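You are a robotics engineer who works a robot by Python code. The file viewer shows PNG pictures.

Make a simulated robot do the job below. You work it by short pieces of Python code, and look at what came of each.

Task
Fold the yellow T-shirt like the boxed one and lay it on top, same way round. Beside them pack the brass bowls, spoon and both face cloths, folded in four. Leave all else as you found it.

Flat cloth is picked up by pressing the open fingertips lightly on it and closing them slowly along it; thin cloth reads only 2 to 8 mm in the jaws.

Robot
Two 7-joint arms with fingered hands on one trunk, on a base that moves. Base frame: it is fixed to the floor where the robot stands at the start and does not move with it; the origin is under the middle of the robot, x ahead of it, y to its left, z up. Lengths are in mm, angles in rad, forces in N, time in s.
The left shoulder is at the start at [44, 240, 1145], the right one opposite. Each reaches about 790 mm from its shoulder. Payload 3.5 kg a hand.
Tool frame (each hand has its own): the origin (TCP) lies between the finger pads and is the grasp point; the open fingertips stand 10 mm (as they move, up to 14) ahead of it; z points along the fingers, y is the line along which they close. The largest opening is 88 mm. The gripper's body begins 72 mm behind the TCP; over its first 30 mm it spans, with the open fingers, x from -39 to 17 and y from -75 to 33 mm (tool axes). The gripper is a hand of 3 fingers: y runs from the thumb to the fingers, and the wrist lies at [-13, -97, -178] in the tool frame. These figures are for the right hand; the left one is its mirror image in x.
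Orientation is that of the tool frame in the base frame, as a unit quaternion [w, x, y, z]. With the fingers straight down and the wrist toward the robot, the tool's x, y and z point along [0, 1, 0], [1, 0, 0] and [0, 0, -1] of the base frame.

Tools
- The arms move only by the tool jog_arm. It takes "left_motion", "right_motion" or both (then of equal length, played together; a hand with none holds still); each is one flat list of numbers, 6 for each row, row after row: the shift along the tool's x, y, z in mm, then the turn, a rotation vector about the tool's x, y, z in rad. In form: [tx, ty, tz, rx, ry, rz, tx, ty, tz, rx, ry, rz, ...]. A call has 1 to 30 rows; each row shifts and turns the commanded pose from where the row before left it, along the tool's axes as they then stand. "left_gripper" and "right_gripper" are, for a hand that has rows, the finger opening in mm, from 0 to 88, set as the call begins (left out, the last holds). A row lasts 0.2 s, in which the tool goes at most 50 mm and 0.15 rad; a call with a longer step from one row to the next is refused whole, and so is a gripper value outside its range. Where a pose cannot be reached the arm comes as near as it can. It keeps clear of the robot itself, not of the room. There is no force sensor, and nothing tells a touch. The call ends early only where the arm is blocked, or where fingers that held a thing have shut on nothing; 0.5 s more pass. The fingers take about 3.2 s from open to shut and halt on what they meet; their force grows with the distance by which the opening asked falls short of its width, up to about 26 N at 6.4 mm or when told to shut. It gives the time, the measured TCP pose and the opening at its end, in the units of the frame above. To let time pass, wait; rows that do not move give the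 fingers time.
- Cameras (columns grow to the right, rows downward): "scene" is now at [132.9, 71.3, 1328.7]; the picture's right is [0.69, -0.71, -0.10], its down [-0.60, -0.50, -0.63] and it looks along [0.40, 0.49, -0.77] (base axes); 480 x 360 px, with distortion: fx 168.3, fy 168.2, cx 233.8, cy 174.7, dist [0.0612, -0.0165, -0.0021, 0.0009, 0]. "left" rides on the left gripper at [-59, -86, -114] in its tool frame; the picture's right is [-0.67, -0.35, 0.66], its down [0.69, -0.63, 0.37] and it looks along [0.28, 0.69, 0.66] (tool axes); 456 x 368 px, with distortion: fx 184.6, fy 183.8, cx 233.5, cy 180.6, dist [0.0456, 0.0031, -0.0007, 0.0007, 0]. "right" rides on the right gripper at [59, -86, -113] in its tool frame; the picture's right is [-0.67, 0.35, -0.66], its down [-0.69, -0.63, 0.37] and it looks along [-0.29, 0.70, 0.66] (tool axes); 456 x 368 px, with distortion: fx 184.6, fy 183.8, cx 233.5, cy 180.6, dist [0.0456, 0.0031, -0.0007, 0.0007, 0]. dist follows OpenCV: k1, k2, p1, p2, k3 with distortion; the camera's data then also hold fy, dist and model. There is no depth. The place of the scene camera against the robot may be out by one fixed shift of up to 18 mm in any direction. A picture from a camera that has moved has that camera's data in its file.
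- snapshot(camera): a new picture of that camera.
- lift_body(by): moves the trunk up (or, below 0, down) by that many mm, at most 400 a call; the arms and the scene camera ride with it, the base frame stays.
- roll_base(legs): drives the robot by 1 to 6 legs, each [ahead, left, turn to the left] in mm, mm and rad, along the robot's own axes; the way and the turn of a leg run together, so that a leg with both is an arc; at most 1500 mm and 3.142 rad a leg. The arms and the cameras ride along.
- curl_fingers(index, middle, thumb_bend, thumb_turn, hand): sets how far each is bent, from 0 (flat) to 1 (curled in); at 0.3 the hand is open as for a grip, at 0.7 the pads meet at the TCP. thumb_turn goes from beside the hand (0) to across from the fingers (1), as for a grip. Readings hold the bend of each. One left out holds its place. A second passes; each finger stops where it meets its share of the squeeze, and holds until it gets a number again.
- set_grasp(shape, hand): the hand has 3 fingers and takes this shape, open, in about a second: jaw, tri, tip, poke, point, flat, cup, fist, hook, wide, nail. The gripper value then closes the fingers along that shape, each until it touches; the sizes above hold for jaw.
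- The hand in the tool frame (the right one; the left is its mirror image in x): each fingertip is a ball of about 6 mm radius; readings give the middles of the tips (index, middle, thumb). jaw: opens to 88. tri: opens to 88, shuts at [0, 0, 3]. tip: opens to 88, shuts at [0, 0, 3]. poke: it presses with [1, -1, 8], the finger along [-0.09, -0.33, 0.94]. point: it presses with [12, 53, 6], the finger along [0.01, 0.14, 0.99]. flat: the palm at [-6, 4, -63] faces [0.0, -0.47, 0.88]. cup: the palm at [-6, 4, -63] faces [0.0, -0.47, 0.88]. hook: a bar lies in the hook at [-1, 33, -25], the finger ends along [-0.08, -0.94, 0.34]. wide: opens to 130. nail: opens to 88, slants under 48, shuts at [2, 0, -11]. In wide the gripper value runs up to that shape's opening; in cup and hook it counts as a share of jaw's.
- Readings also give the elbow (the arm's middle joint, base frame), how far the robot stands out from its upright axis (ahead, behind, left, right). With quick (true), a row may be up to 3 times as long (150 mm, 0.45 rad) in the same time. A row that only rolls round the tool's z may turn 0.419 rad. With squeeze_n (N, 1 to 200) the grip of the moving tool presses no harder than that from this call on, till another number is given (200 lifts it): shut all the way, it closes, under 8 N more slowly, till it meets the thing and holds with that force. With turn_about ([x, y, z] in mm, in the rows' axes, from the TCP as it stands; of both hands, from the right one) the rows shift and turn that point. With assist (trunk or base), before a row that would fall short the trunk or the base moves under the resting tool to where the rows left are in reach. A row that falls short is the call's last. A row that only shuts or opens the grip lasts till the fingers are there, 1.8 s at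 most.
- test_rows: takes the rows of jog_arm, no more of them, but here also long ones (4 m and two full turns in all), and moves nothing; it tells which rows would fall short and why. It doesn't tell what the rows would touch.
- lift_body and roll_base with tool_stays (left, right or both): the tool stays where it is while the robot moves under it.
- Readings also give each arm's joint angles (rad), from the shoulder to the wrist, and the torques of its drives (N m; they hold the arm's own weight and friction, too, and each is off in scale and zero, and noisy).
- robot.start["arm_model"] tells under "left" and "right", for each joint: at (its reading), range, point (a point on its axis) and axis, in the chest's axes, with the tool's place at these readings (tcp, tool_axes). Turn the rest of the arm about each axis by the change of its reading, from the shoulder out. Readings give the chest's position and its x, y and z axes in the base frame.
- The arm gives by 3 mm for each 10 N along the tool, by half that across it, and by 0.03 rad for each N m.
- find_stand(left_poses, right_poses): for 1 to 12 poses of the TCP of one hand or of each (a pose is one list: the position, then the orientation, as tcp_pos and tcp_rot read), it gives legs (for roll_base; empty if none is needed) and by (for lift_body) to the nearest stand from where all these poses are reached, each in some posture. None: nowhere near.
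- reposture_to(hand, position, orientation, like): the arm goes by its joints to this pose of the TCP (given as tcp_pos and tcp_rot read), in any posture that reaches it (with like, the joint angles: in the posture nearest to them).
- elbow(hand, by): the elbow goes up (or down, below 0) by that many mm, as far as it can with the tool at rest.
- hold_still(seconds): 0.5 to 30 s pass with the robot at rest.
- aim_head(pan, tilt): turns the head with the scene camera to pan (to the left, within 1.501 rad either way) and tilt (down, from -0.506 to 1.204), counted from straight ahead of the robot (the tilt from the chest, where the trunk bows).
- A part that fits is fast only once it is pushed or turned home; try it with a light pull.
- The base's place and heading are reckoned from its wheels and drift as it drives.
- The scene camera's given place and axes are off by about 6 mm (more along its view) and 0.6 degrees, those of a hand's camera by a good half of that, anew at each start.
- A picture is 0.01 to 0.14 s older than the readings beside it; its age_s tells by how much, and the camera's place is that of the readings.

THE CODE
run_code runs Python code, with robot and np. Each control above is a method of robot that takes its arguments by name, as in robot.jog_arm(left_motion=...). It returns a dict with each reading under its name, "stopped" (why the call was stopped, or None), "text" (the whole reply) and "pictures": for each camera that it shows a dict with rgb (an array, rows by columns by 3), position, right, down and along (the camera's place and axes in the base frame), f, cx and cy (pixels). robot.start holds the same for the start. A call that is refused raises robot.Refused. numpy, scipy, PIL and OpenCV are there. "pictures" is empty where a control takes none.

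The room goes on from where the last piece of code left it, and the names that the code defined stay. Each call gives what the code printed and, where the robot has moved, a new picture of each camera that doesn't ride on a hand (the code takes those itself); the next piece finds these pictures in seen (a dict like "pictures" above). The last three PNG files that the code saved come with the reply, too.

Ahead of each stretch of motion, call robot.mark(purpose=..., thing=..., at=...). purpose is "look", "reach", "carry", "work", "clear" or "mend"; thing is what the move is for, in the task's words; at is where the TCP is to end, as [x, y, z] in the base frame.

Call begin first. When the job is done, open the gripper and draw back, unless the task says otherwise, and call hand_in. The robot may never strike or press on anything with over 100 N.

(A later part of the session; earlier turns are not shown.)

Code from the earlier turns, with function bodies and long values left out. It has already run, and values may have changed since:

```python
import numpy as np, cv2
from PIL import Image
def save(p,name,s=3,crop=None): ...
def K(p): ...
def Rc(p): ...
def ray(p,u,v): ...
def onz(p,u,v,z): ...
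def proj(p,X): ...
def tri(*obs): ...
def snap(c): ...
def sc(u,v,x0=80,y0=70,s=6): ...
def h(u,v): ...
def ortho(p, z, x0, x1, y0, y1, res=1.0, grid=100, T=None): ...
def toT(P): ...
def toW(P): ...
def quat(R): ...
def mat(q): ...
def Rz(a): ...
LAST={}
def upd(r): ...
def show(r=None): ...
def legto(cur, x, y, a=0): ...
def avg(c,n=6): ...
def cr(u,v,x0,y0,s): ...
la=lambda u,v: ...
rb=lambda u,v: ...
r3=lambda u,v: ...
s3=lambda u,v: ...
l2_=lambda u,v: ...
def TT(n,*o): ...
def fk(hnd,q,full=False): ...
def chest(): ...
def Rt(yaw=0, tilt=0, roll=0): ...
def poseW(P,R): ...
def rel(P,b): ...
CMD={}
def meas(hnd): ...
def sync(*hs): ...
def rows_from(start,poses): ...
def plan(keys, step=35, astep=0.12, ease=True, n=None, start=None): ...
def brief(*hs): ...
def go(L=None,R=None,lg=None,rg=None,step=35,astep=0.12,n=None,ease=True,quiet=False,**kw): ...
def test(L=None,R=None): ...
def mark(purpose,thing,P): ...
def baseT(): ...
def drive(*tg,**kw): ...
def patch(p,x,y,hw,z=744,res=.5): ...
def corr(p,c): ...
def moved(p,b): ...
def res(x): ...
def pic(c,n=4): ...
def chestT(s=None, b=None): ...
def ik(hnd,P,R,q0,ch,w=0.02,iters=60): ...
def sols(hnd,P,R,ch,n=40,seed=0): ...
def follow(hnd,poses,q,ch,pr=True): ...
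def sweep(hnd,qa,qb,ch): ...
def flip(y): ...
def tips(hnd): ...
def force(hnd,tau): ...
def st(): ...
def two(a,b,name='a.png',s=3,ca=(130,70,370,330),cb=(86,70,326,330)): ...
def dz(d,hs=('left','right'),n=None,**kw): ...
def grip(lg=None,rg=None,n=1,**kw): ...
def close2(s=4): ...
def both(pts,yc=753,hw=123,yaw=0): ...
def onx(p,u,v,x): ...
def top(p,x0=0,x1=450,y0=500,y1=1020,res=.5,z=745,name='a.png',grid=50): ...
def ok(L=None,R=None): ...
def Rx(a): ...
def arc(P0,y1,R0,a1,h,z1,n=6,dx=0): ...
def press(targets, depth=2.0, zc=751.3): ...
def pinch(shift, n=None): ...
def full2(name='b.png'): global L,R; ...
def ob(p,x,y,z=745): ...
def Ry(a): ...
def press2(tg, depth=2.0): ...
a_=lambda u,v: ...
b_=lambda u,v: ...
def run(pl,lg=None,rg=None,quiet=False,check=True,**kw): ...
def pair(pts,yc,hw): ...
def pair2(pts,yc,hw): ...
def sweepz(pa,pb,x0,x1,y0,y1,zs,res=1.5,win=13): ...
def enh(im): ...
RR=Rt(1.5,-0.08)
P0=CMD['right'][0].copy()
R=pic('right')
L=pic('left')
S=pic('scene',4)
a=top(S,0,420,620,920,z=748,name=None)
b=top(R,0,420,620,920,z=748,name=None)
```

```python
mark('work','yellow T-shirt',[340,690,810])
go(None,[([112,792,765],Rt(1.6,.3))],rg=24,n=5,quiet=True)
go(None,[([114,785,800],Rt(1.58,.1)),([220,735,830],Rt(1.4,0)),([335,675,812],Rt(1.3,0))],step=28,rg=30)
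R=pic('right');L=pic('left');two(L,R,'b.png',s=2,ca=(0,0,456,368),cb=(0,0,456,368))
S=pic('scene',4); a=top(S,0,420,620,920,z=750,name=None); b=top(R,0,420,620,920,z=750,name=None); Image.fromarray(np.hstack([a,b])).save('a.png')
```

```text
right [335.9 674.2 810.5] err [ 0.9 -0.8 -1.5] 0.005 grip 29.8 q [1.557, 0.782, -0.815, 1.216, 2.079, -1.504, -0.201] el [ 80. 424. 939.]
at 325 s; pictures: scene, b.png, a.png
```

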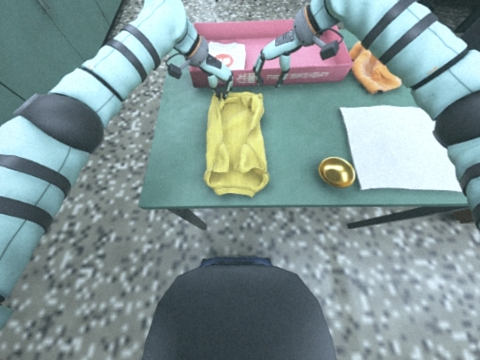

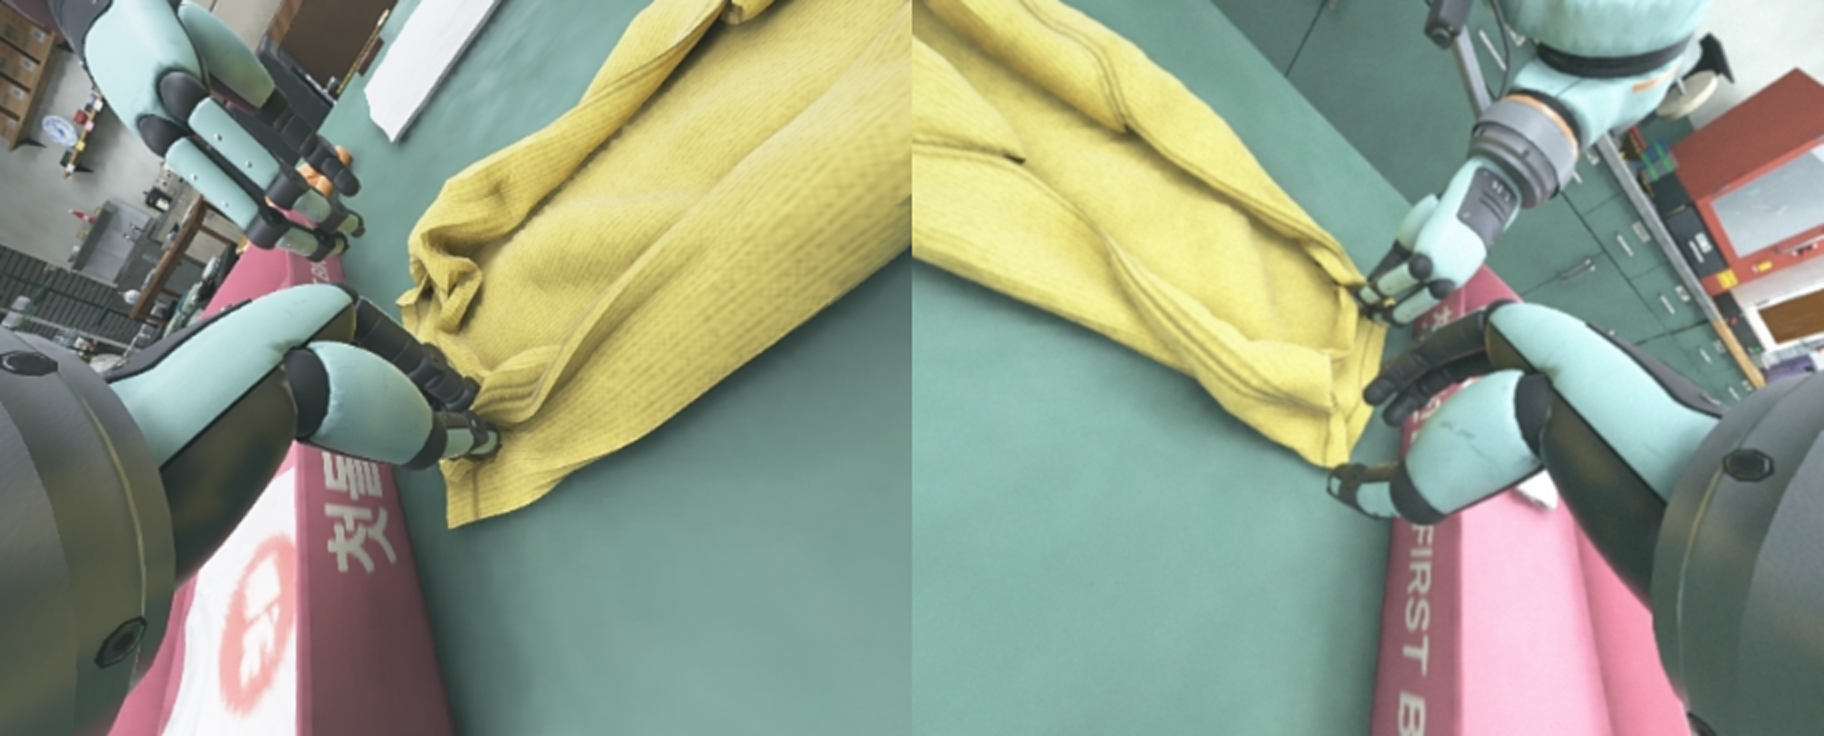

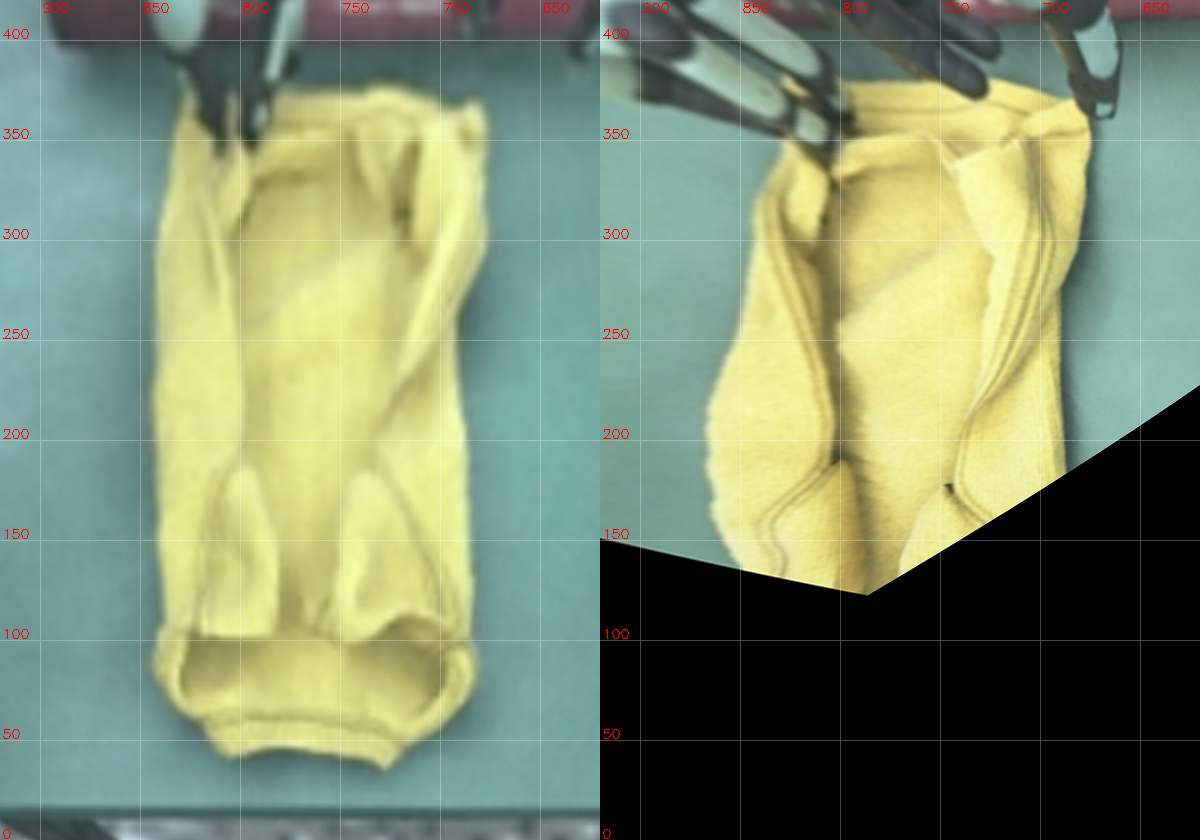

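```python
mark('work','yellow T-shirt',[360,815,800])
go([([348,804,760],CMD['left'][1])],None,lg=22,n=4,quiet=True)
go([([345,808,795],Rt(-1.45,0)),([352,818,806],Rt(-.45,-.03))],[([338,680,810],Rt(1.15,0)),([350,698,806],Rt(.45,-.03))],lg=38,rg=38,step=25,astep=.135)
full2()
S=pic('scene',4); a=top(L,200,420,650,870,.4,z=752,name=None,grid=25); b=top(R,200,420,650,870,.4,z=752,name=None,grid=25); Image.fromarray(np.hstack([a,b])).save('a.png')
```

```text
left [351.6 818.5 806. ] err [-0.4  0.5  0. ] 0.005 grip 38.0 q [1.693, 0.764, -1.094, 1.428, 1.496, -1.354, 1.004] el [  93. 1096.  966.]
right [351.1 698.3 805. ] err [ 1.1  0.3 -1. ] 0.002 grip 36.6 q [1.644, 0.799, -1.035, 1.454, 1.499, -1.379, 0.963] el [ 85. 429. 958.]
at 330 s; pictures: scene, b.png, a.png
```

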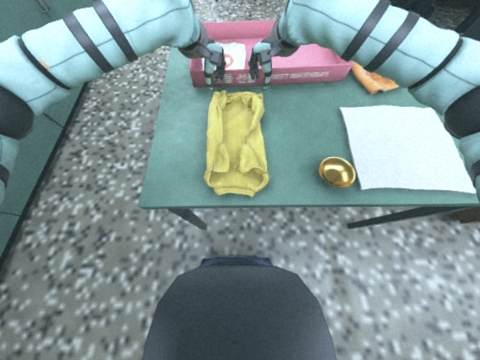

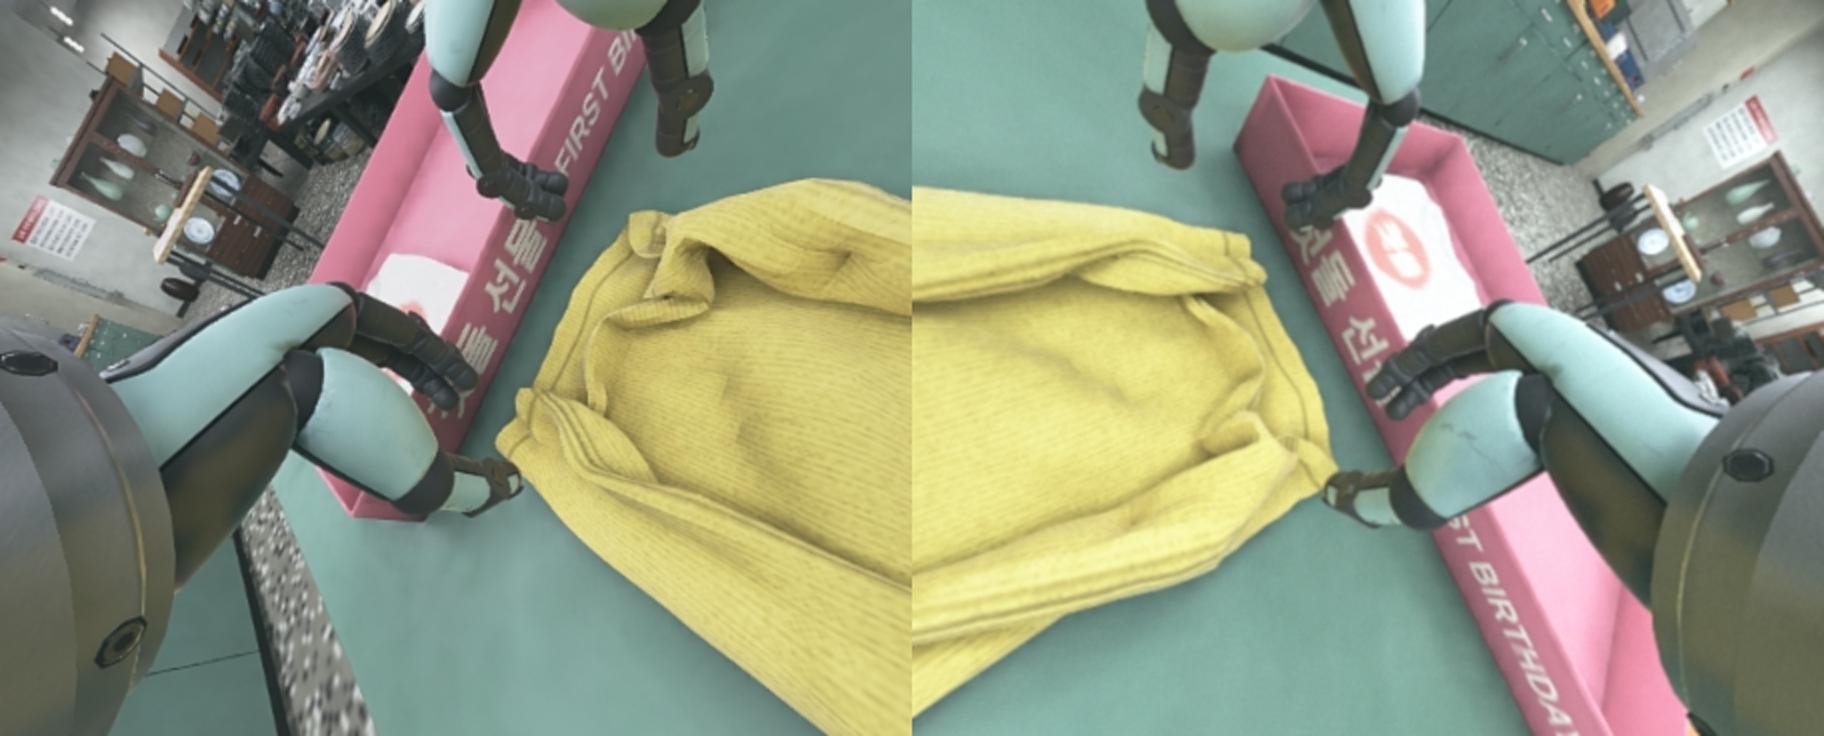

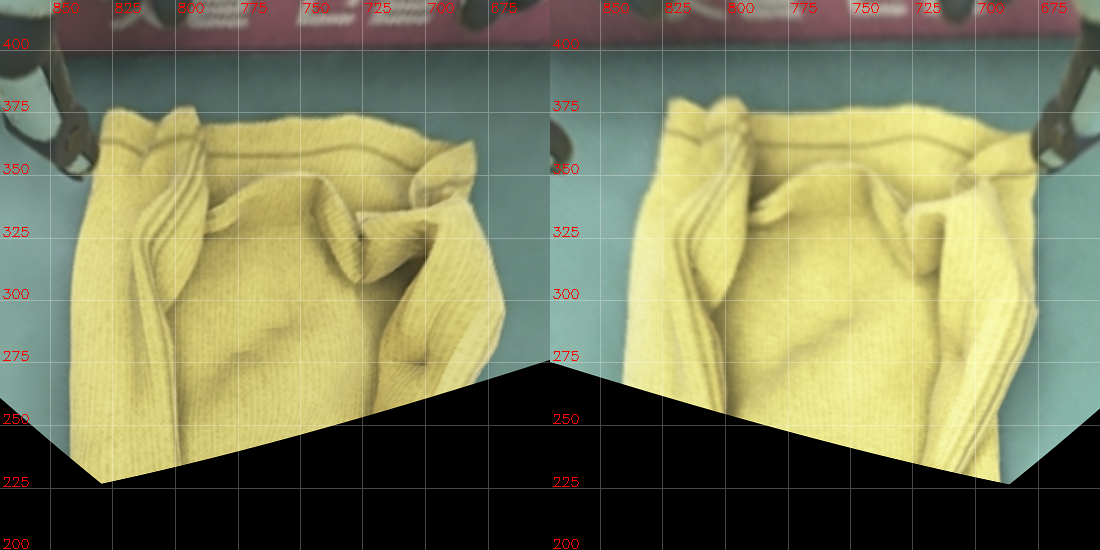

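```python
mark('work','yellow T-shirt',[345,815,752])
RL=Rt(-.45,-.03);RR=Rt(.45,-.03)
go([([361,809,766],RL)],[([360,703,766],RR)],lg=42,rg=42,step=14,quiet=True)
press2({'left':(362,809,RL),'right':(360,703,RR)},2.0)
st()
pinch({'left':-19,'right':-19})
print(CMD['left'][0],CMD['right'][0])
go([([340,816,785],Rt(-.45,0))],[([338,696,785],Rt(.45,0))],step=12,quiet=True)
full2()
S=pic('scene',4); top(S,-30,450,520,1020,z=748)
```

```text
left [361.6 809.2 751.1] err [-1.  -0.1  1.3] g 41.6 tipz [747.2 747.5 749.9] tau [13.98, 3.34, 4.14, 0.99, 0.16, -0.03] bend [0.51, 0.51, 0.5, 1.0]
right [360.7 703.1 750.8] err [1.3 0.1 0.8] g 41.6 tipz [746.7 747.3 749.1] tau [11.24, 4.26, 3.1, 1.06, 0.0, -0.14] bend [0.51, 0.51, 0.52, 1.0]
[345.5065 817.5234 749.7606] [342.2667 694.7812 749.9556]
at 338 s; pictures: scene, b.png, a.png
```

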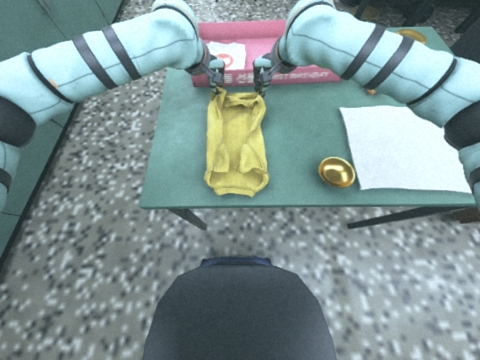

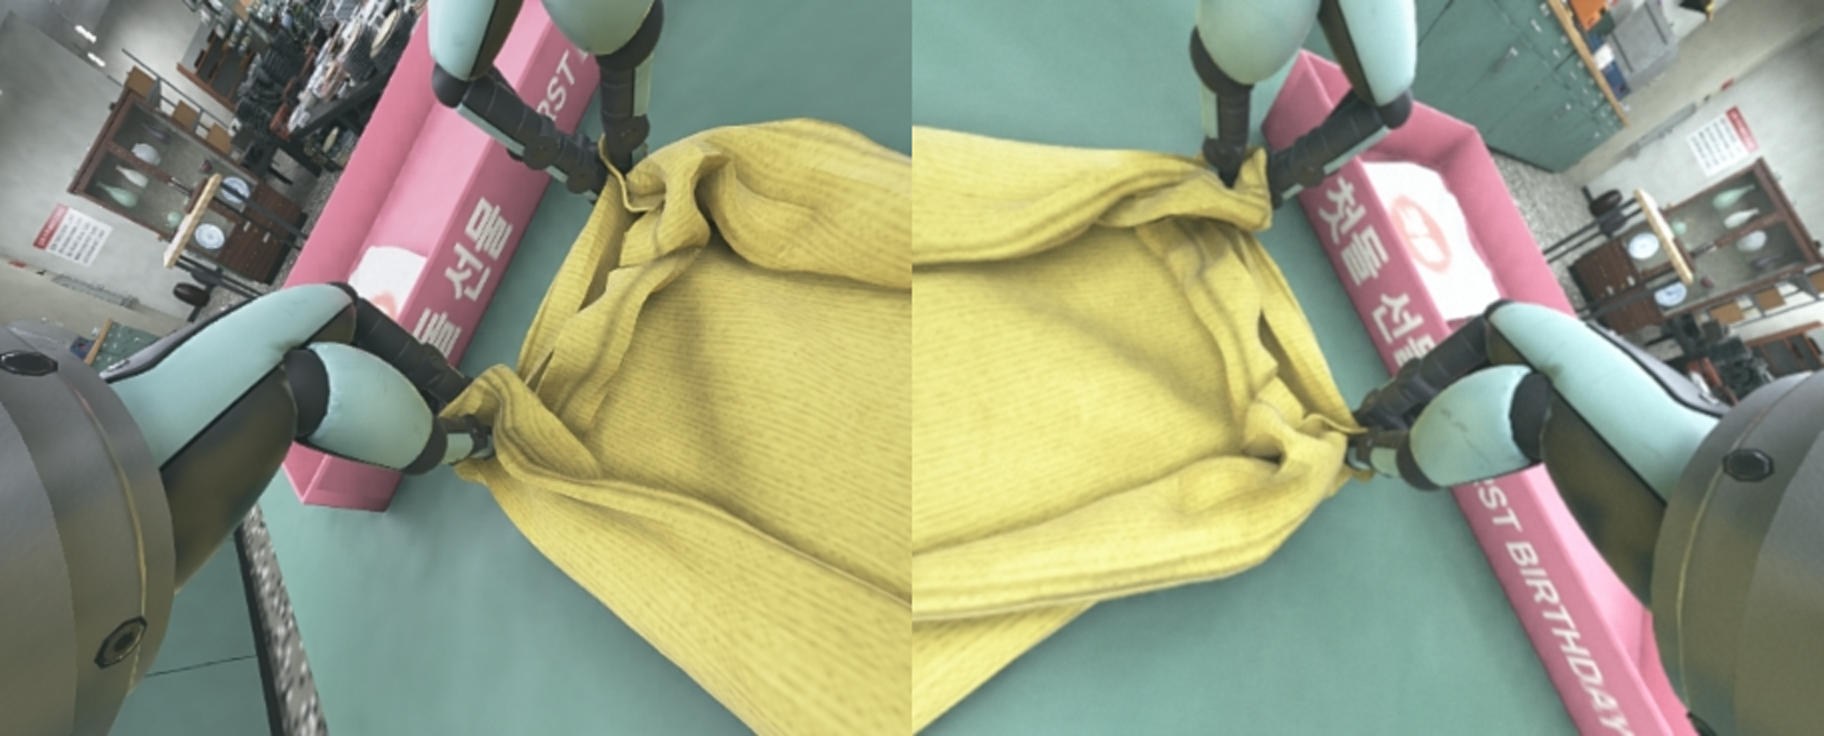

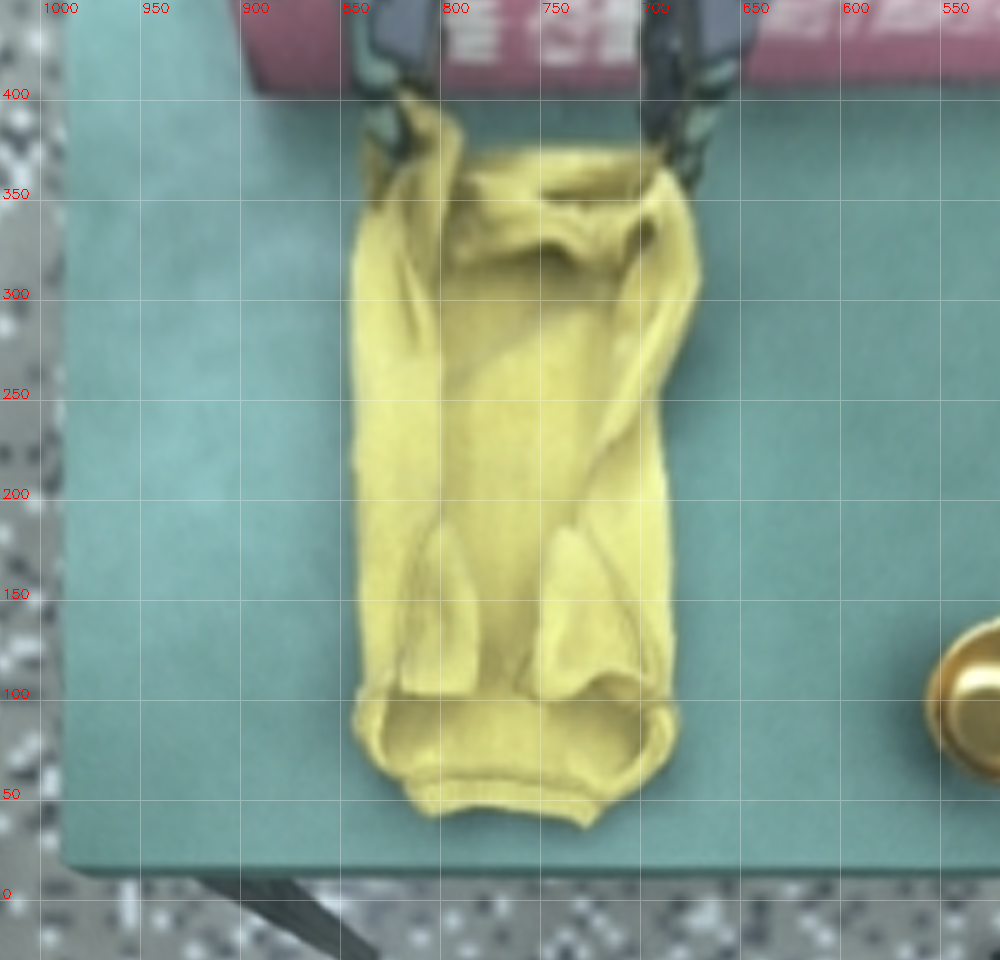

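```python
mark('work','yellow T-shirt',[110,823,765])
Lk,Rk=pair([(322,820,0.02,.45),(285,852,.05,.45)],760,60)
go(Lk,Rk,step=14,quiet=True)
S=pic('scene',2); a=top(S,-30,420,620,920,z=748,name=None)
drive((-469,773,0))
brief()
S=pic('scene',4); b=top(S,-30,420,620,920,z=748,name=None); Image.fromarray(np.hstack([a,b])).save('a.png')
full2()
```

```text
base [-466.927  773.837    0.004] None
left [153.  825.4 849.7] err [0. 0. 0.] 0.0 grip 0.0 q [1.73, 0.923, -1.1, 1.815, 1.485, -1.47, 1.302] el [ -56. 1141.  994.]
right [154.6 705.7 850.3] err [0. 0. 0.] 0.0 grip 0.0 q [1.653, 0.953, -1.009, 1.834, 1.489, -1.496, 1.25] el [-62. 395. 980.]
at 342 s; pictures: scene, a.png, b.png
```

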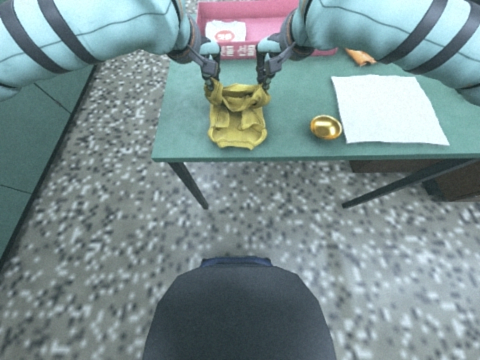

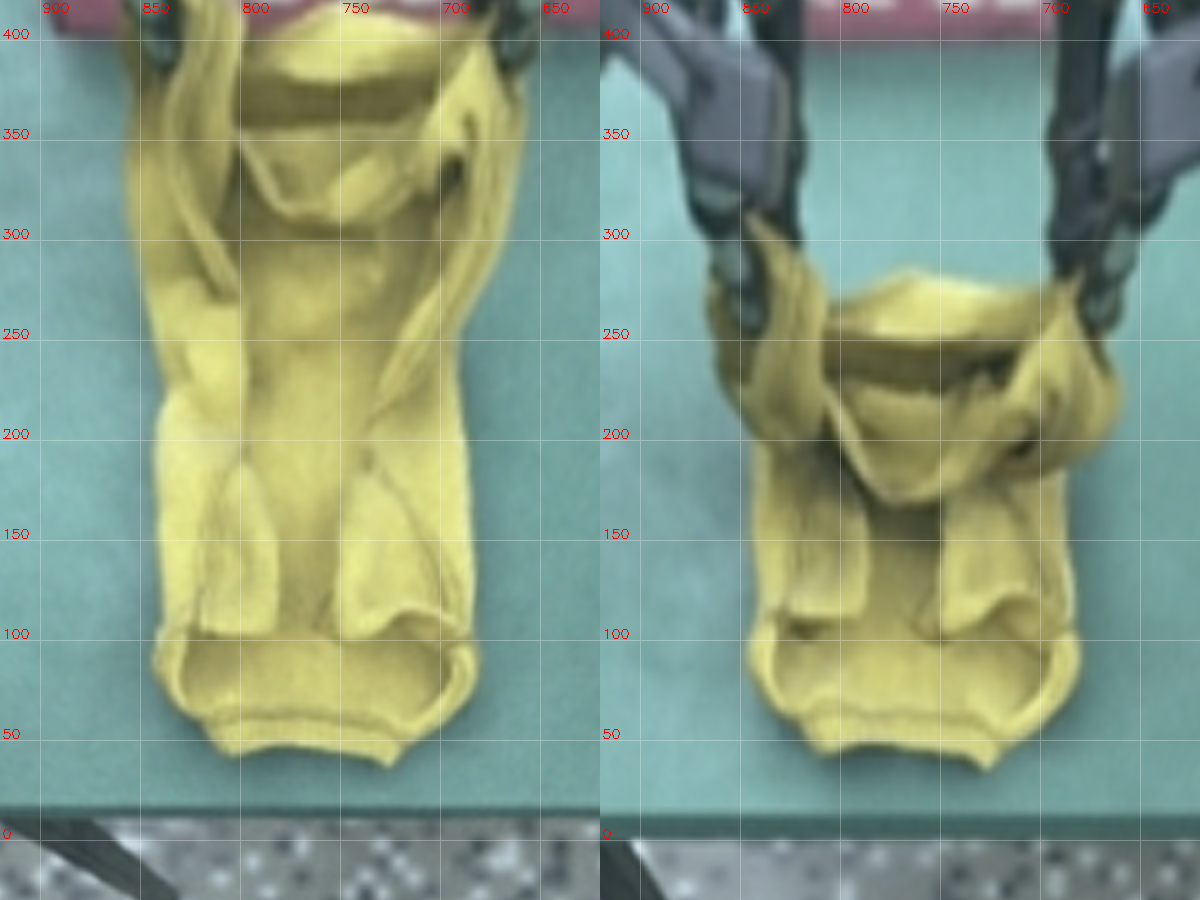

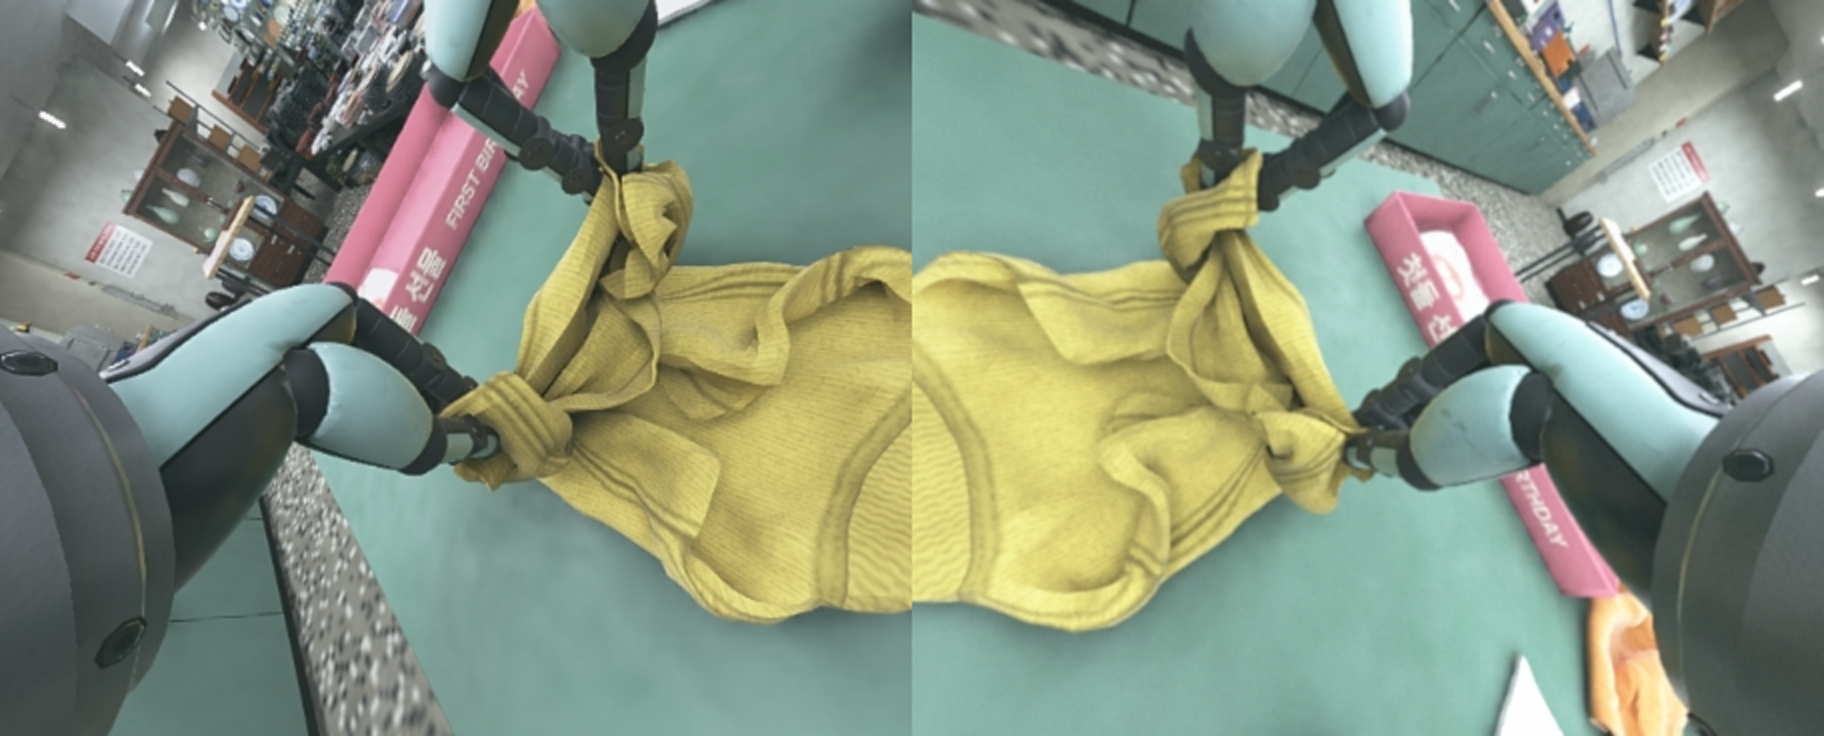

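```python
Lk,Rk=pair([(120,830,.1,.45),(100,800,.14,.45),(102,772,.16,.45)],763,61)
go(Lk,Rk,step=14)
S=pic('scene',4); top(S,-30,300,620,920,.33,z=755,grid=25)
full2()
```

```text
left [101.3 824.3 772.5] err [-0.7  0.3  0.5] 0.006 grip 0.0 q [1.531, 0.935, -1.173, 2.084, 1.098, -1.468, 1.545] el [ -70. 1159.  942.]
right [101.5 701.9 772. ] err [-0.5 -0.1  0. ] 0.002 grip 0.0 q [1.435, 0.981, -1.077, 2.117, 1.098, -1.478, 1.475] el [-83. 370. 928.]
at 350 s; pictures: scene, a.png, b.png
```

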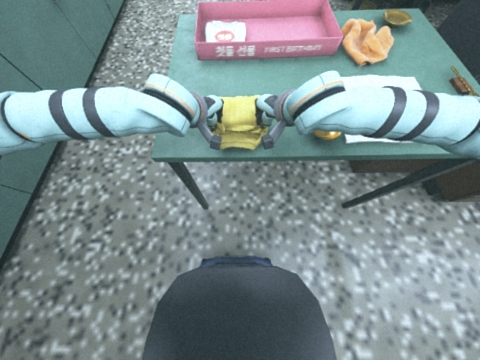

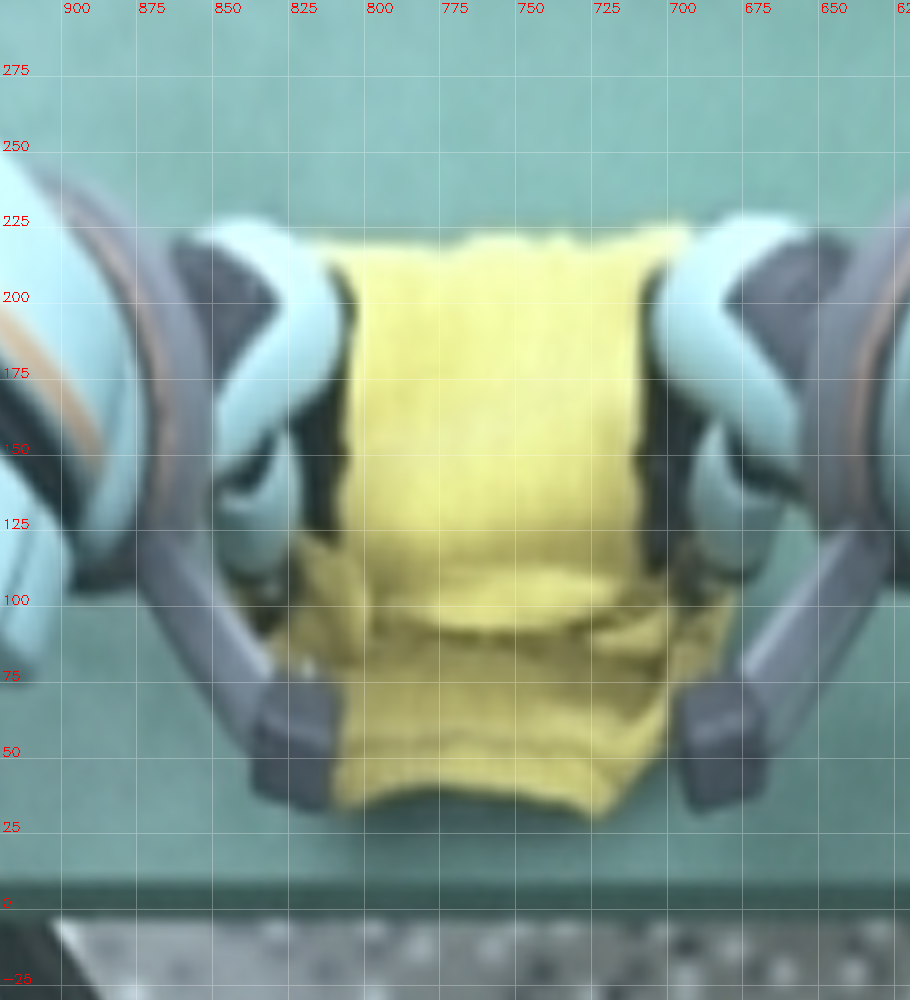

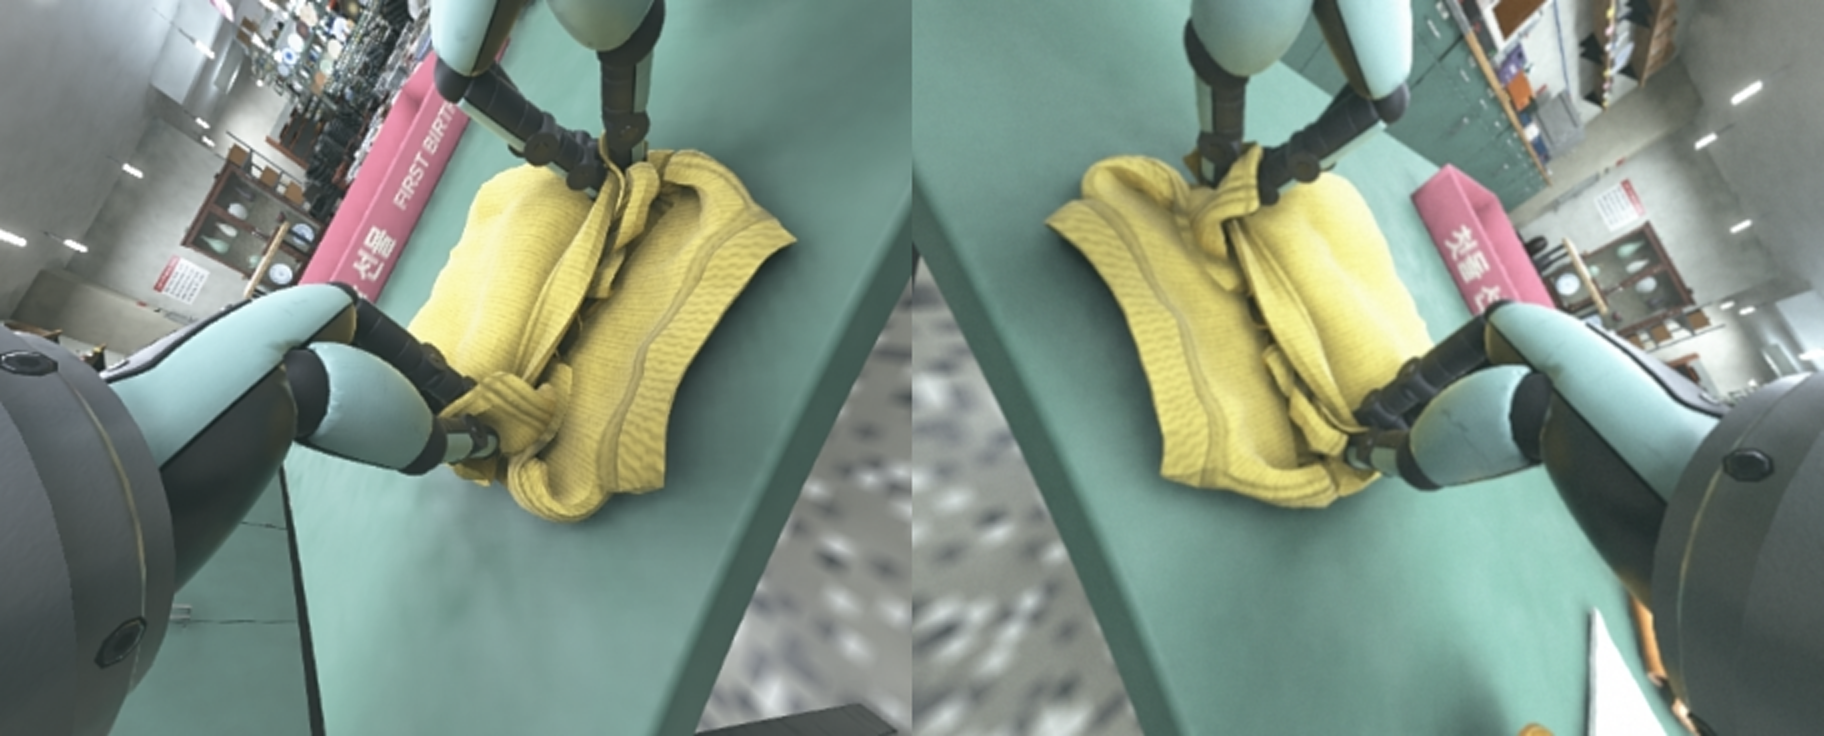

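```python
mark('clear','yellow T-shirt',[104,824,800])
Lk,Rk=pair([(104,763,.16,.45)],763,61)
go(Lk,Rk,step=8,quiet=True)
Lk,Rk=pair([(101,766,.16,.45)],763,61)
go(Lk,Rk,lg=20,rg=20,n=4,quiet=True)
upd(robot.lift_body(by=38)); sync(); brief()
S=pic('scene',4); a=top(S,0,260,660,870,.4,z=755,grid=25,name=None)
full2()
b=top(L,0,260,660,870,.4,z=755,grid=25,name=None);c=top(R,0,260,660,870,.4,z=755,grid=25,name=None)
Image.fromarray(np.hstack([a,b,c])).save('a.png')
```

```text
left [101.7 823.8 802.7] err [0. 0. 0.] 0.0 grip 11.2 q [1.237, 0.778, -0.927, 1.986, 1.04, -1.557, 1.344] el [-104. 1146.  921.]
right [101.3 702.2 802.8] err [0. 0. 0.] 0.0 grip 11.4 q [1.183, 0.833, -0.876, 2.023, 1.049, -1.536, 1.297] el [-115.  385.  918.]
at 356 s; pictures: scene, b.png, a.png
```

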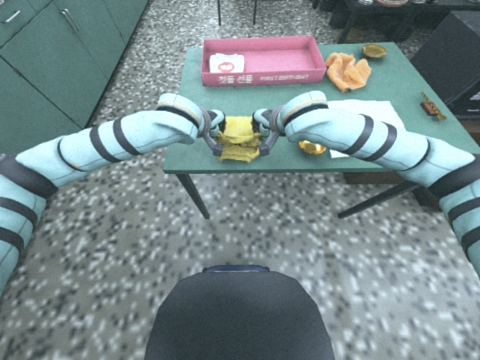

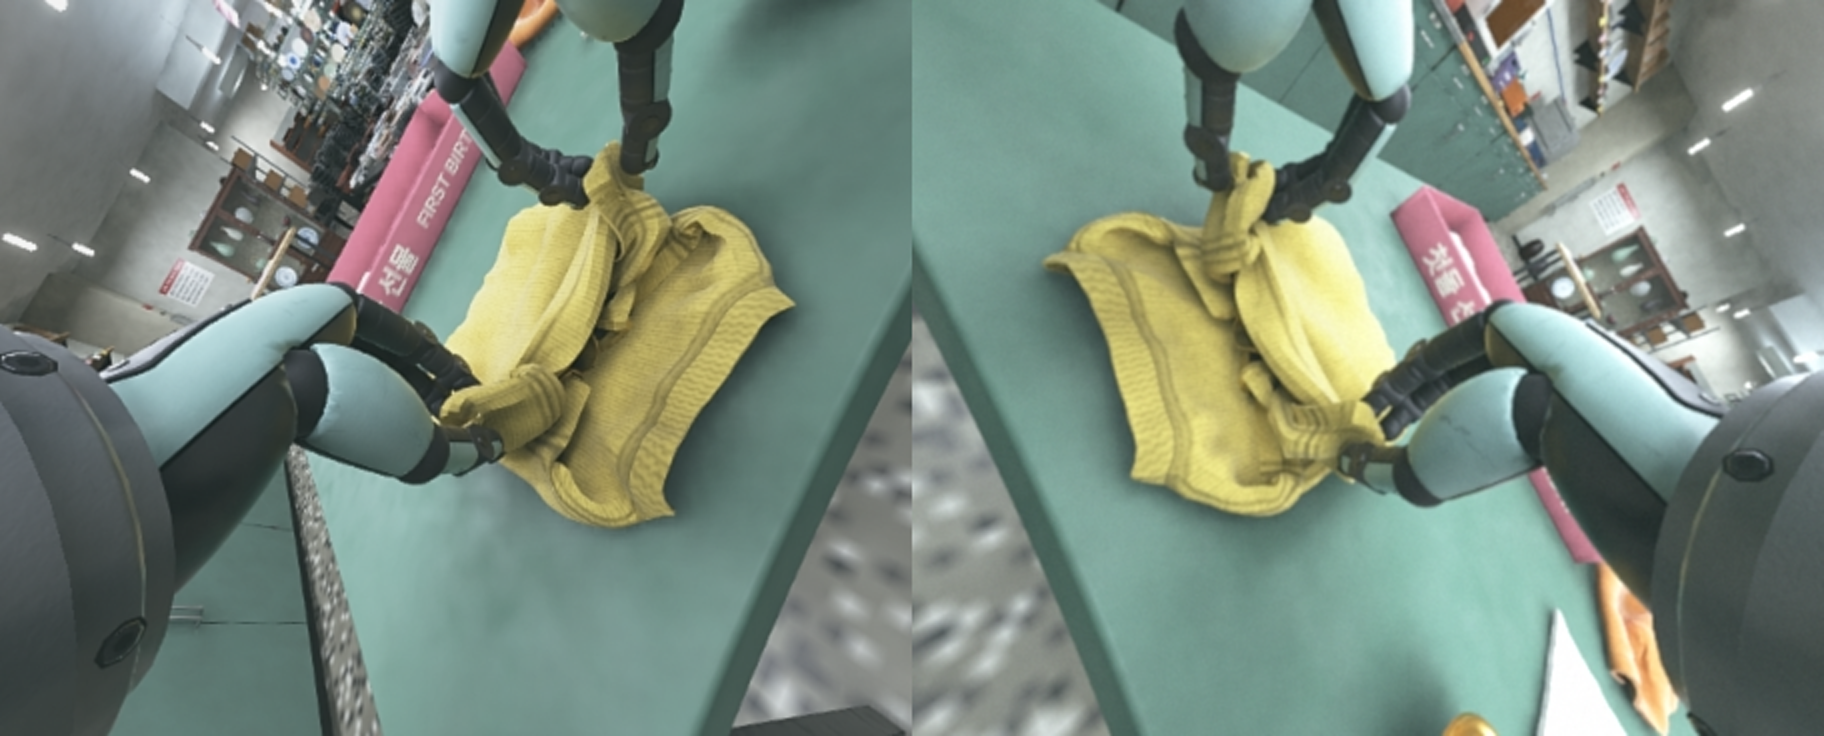

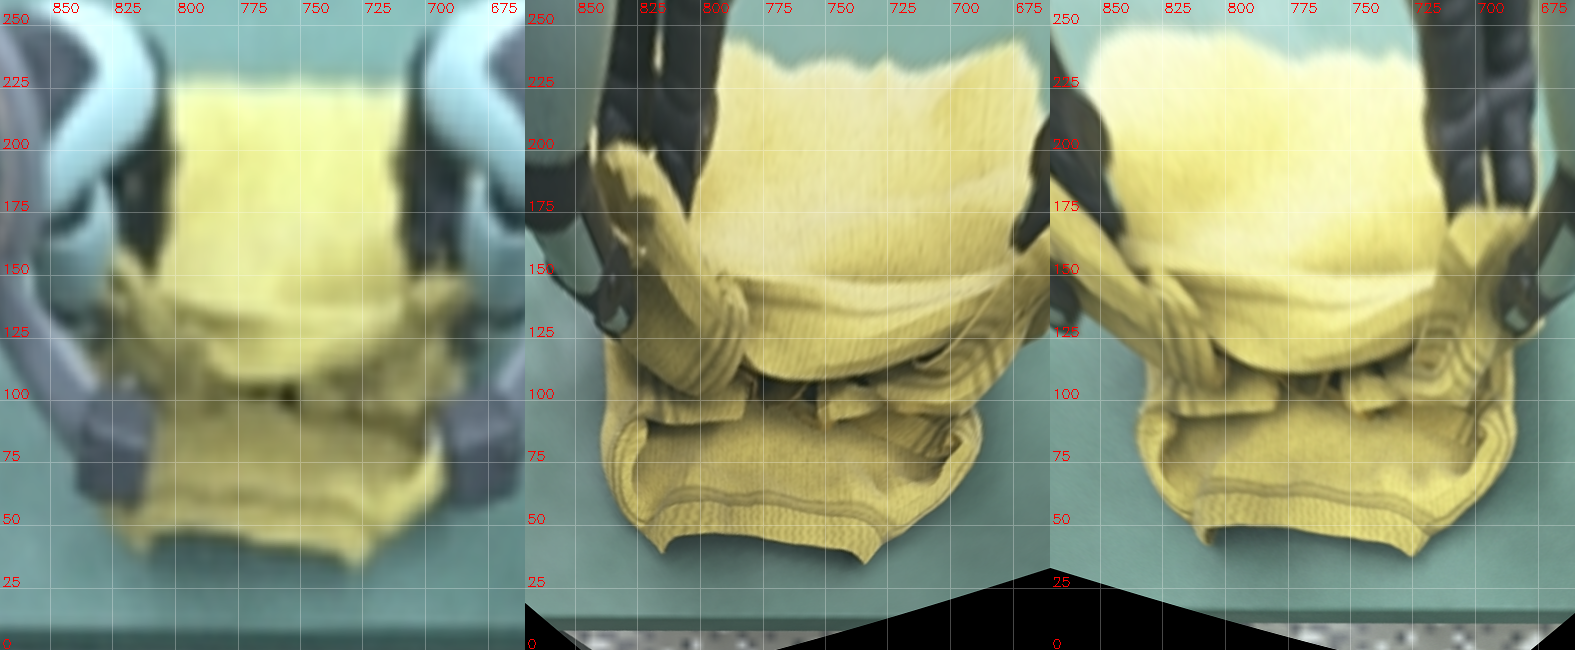

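```python
mark('mend','yellow T-shirt',[100,824,800])
Lk,Rk=pair([(99,780,.16,.45),(99,765,.16,.45)],763,61)
go(Lk,Rk,step=12,quiet=True)
grip(40,40)
print(LAST['left_grip_width'],LAST['right_grip_width'])
Lk,Rk=pair([(104,785,.1,.45),(100,802,0.02,.45)],763,63)
go(Lk,Rk,lg=52,rg=52,step=8)
S=pic('scene',4); a=top(S,0,260,660,870,.4,z=755,grid=25,name=None)
full2()
b=top(L,0,260,660,870,.4,z=755,grid=25,name=None);c=top(R,0,260,660,870,.4,z=755,grid=25,name=None)
Image.fromarray(np.hstack([a,b,c])).save('a.png')
```

```text
40.8 38.6
left [ 98.6 825.8 803.9] err [-1.4 -0.2  1.9] 0.004 grip 50.2 q [1.288, 0.778, -0.915, 1.911, 1.244, -1.587, 1.309] el [ -97. 1141.  934.]
right [ 99.7 699.6 803.3] err [-0.3 -0.4  1.3] 0.009 grip 50.8 q [1.241, 0.833, -0.874, 1.944, 1.244, -1.571, 1.267] el [-107.  389.  932.]
at 361 s; pictures: scene, b.png, a.png
```

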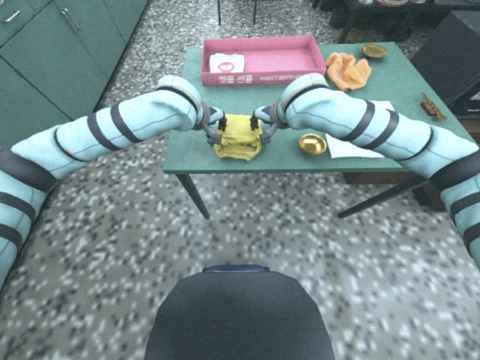

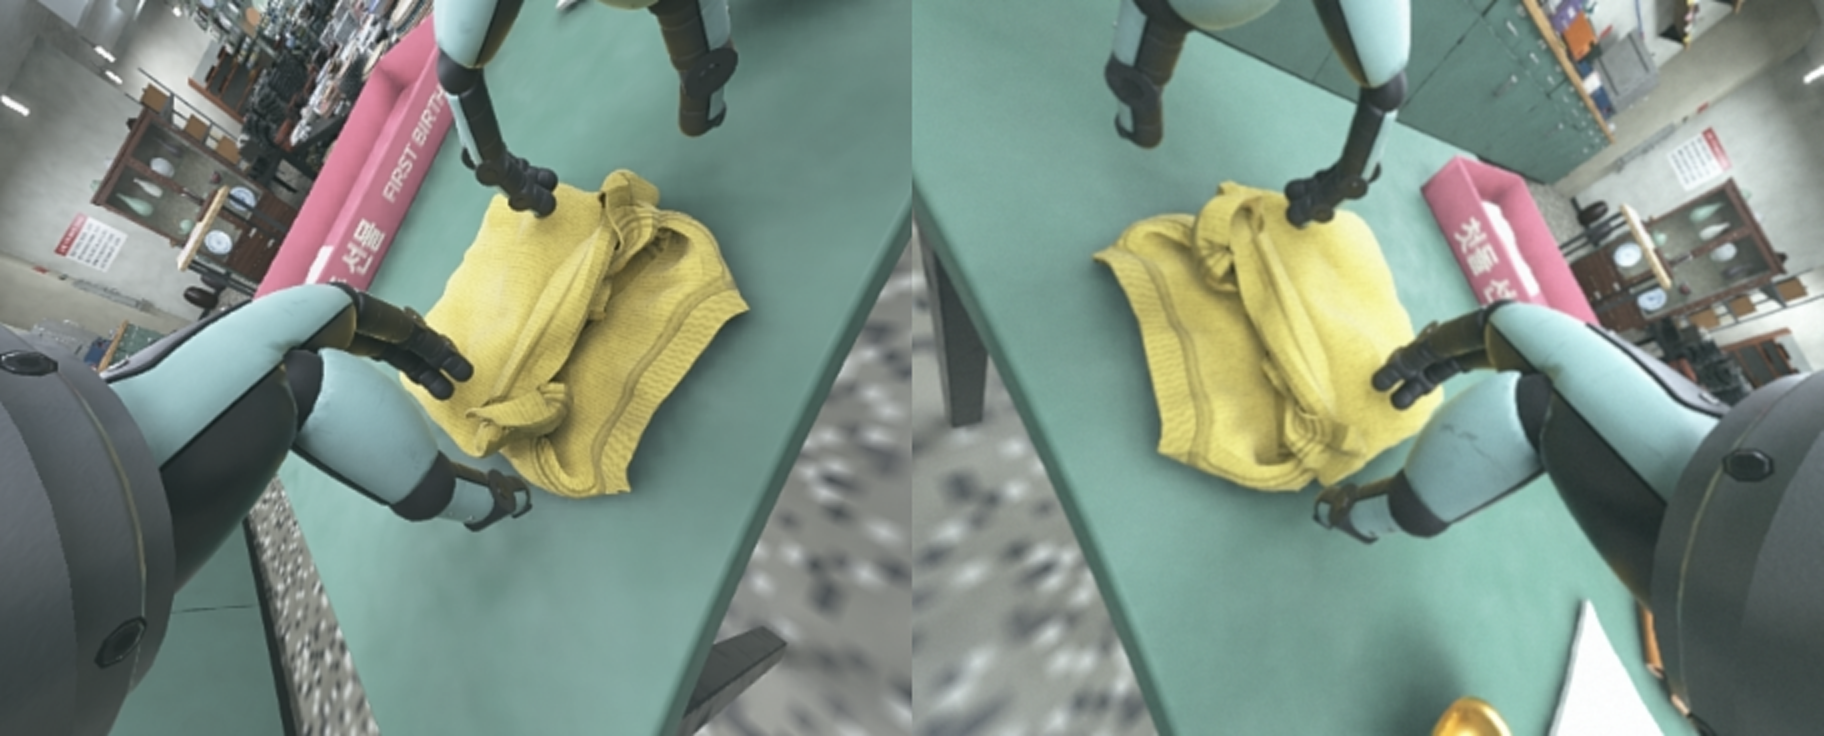

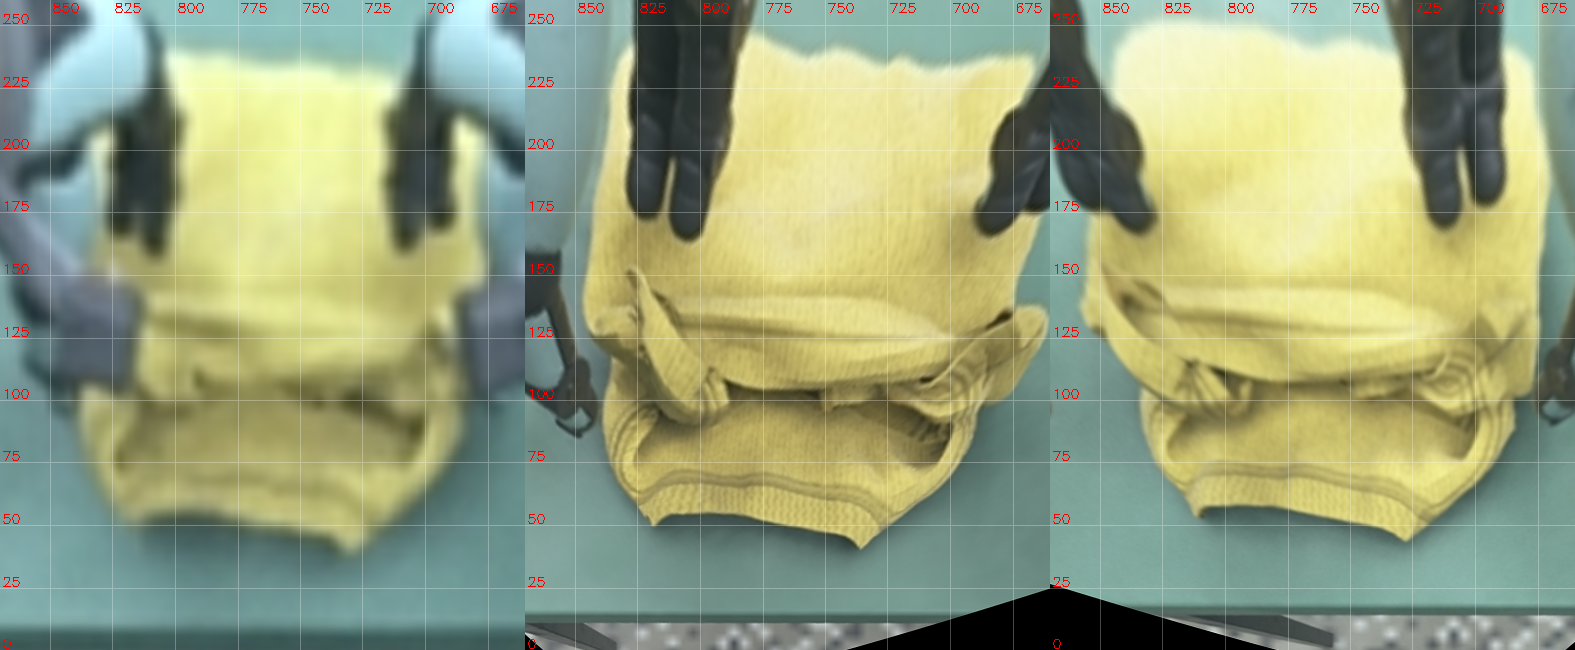

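```python
def anch(hnd,F,R_,w):
    return (np.array(F,float)-R_@np.array([2 if hnd=='left' else -2,w/2+6,2.8]),R_)
def anch2(x,z,t,w,yw=.36,yc=765,hw=52):
    return anch('left',[x,yc+hw,z],Rt(-yw,t),w),anch('right',[x,yc-hw,z],Rt(yw,t),w)
def gok(keys,**kw):
    return go([k[0] for k in keys],[k[1] for k in keys],**kw)
mark('reach','yellow T-shirt',[16,828,758])
gok([anch2(124,782,0,52),anch2(124,756,0,52)],step=10,quiet=True)
st()
full2()
```

```text
left [ 91.7 826.5 762.3] err [-1.7  0.1  3.5] g 52.2 tipz [759.3 758.9 758.9] tau [9.87, 3.87, 3.55, 2.01, 0.17, 0.01] bend [0.46, 0.46, 0.47, 1.0]
right [ 92.3 703.2 760.6] err [-1.  -0.4  1.8] g 50.8 tipz [756.5 758.5 757.4] tau [9.97, 3.87, 4.15, 1.87, -0.18, 0.06] bend [0.46, 0.46, 0.48, 1.0]
at 363 s; pictures: scene, b.png
```

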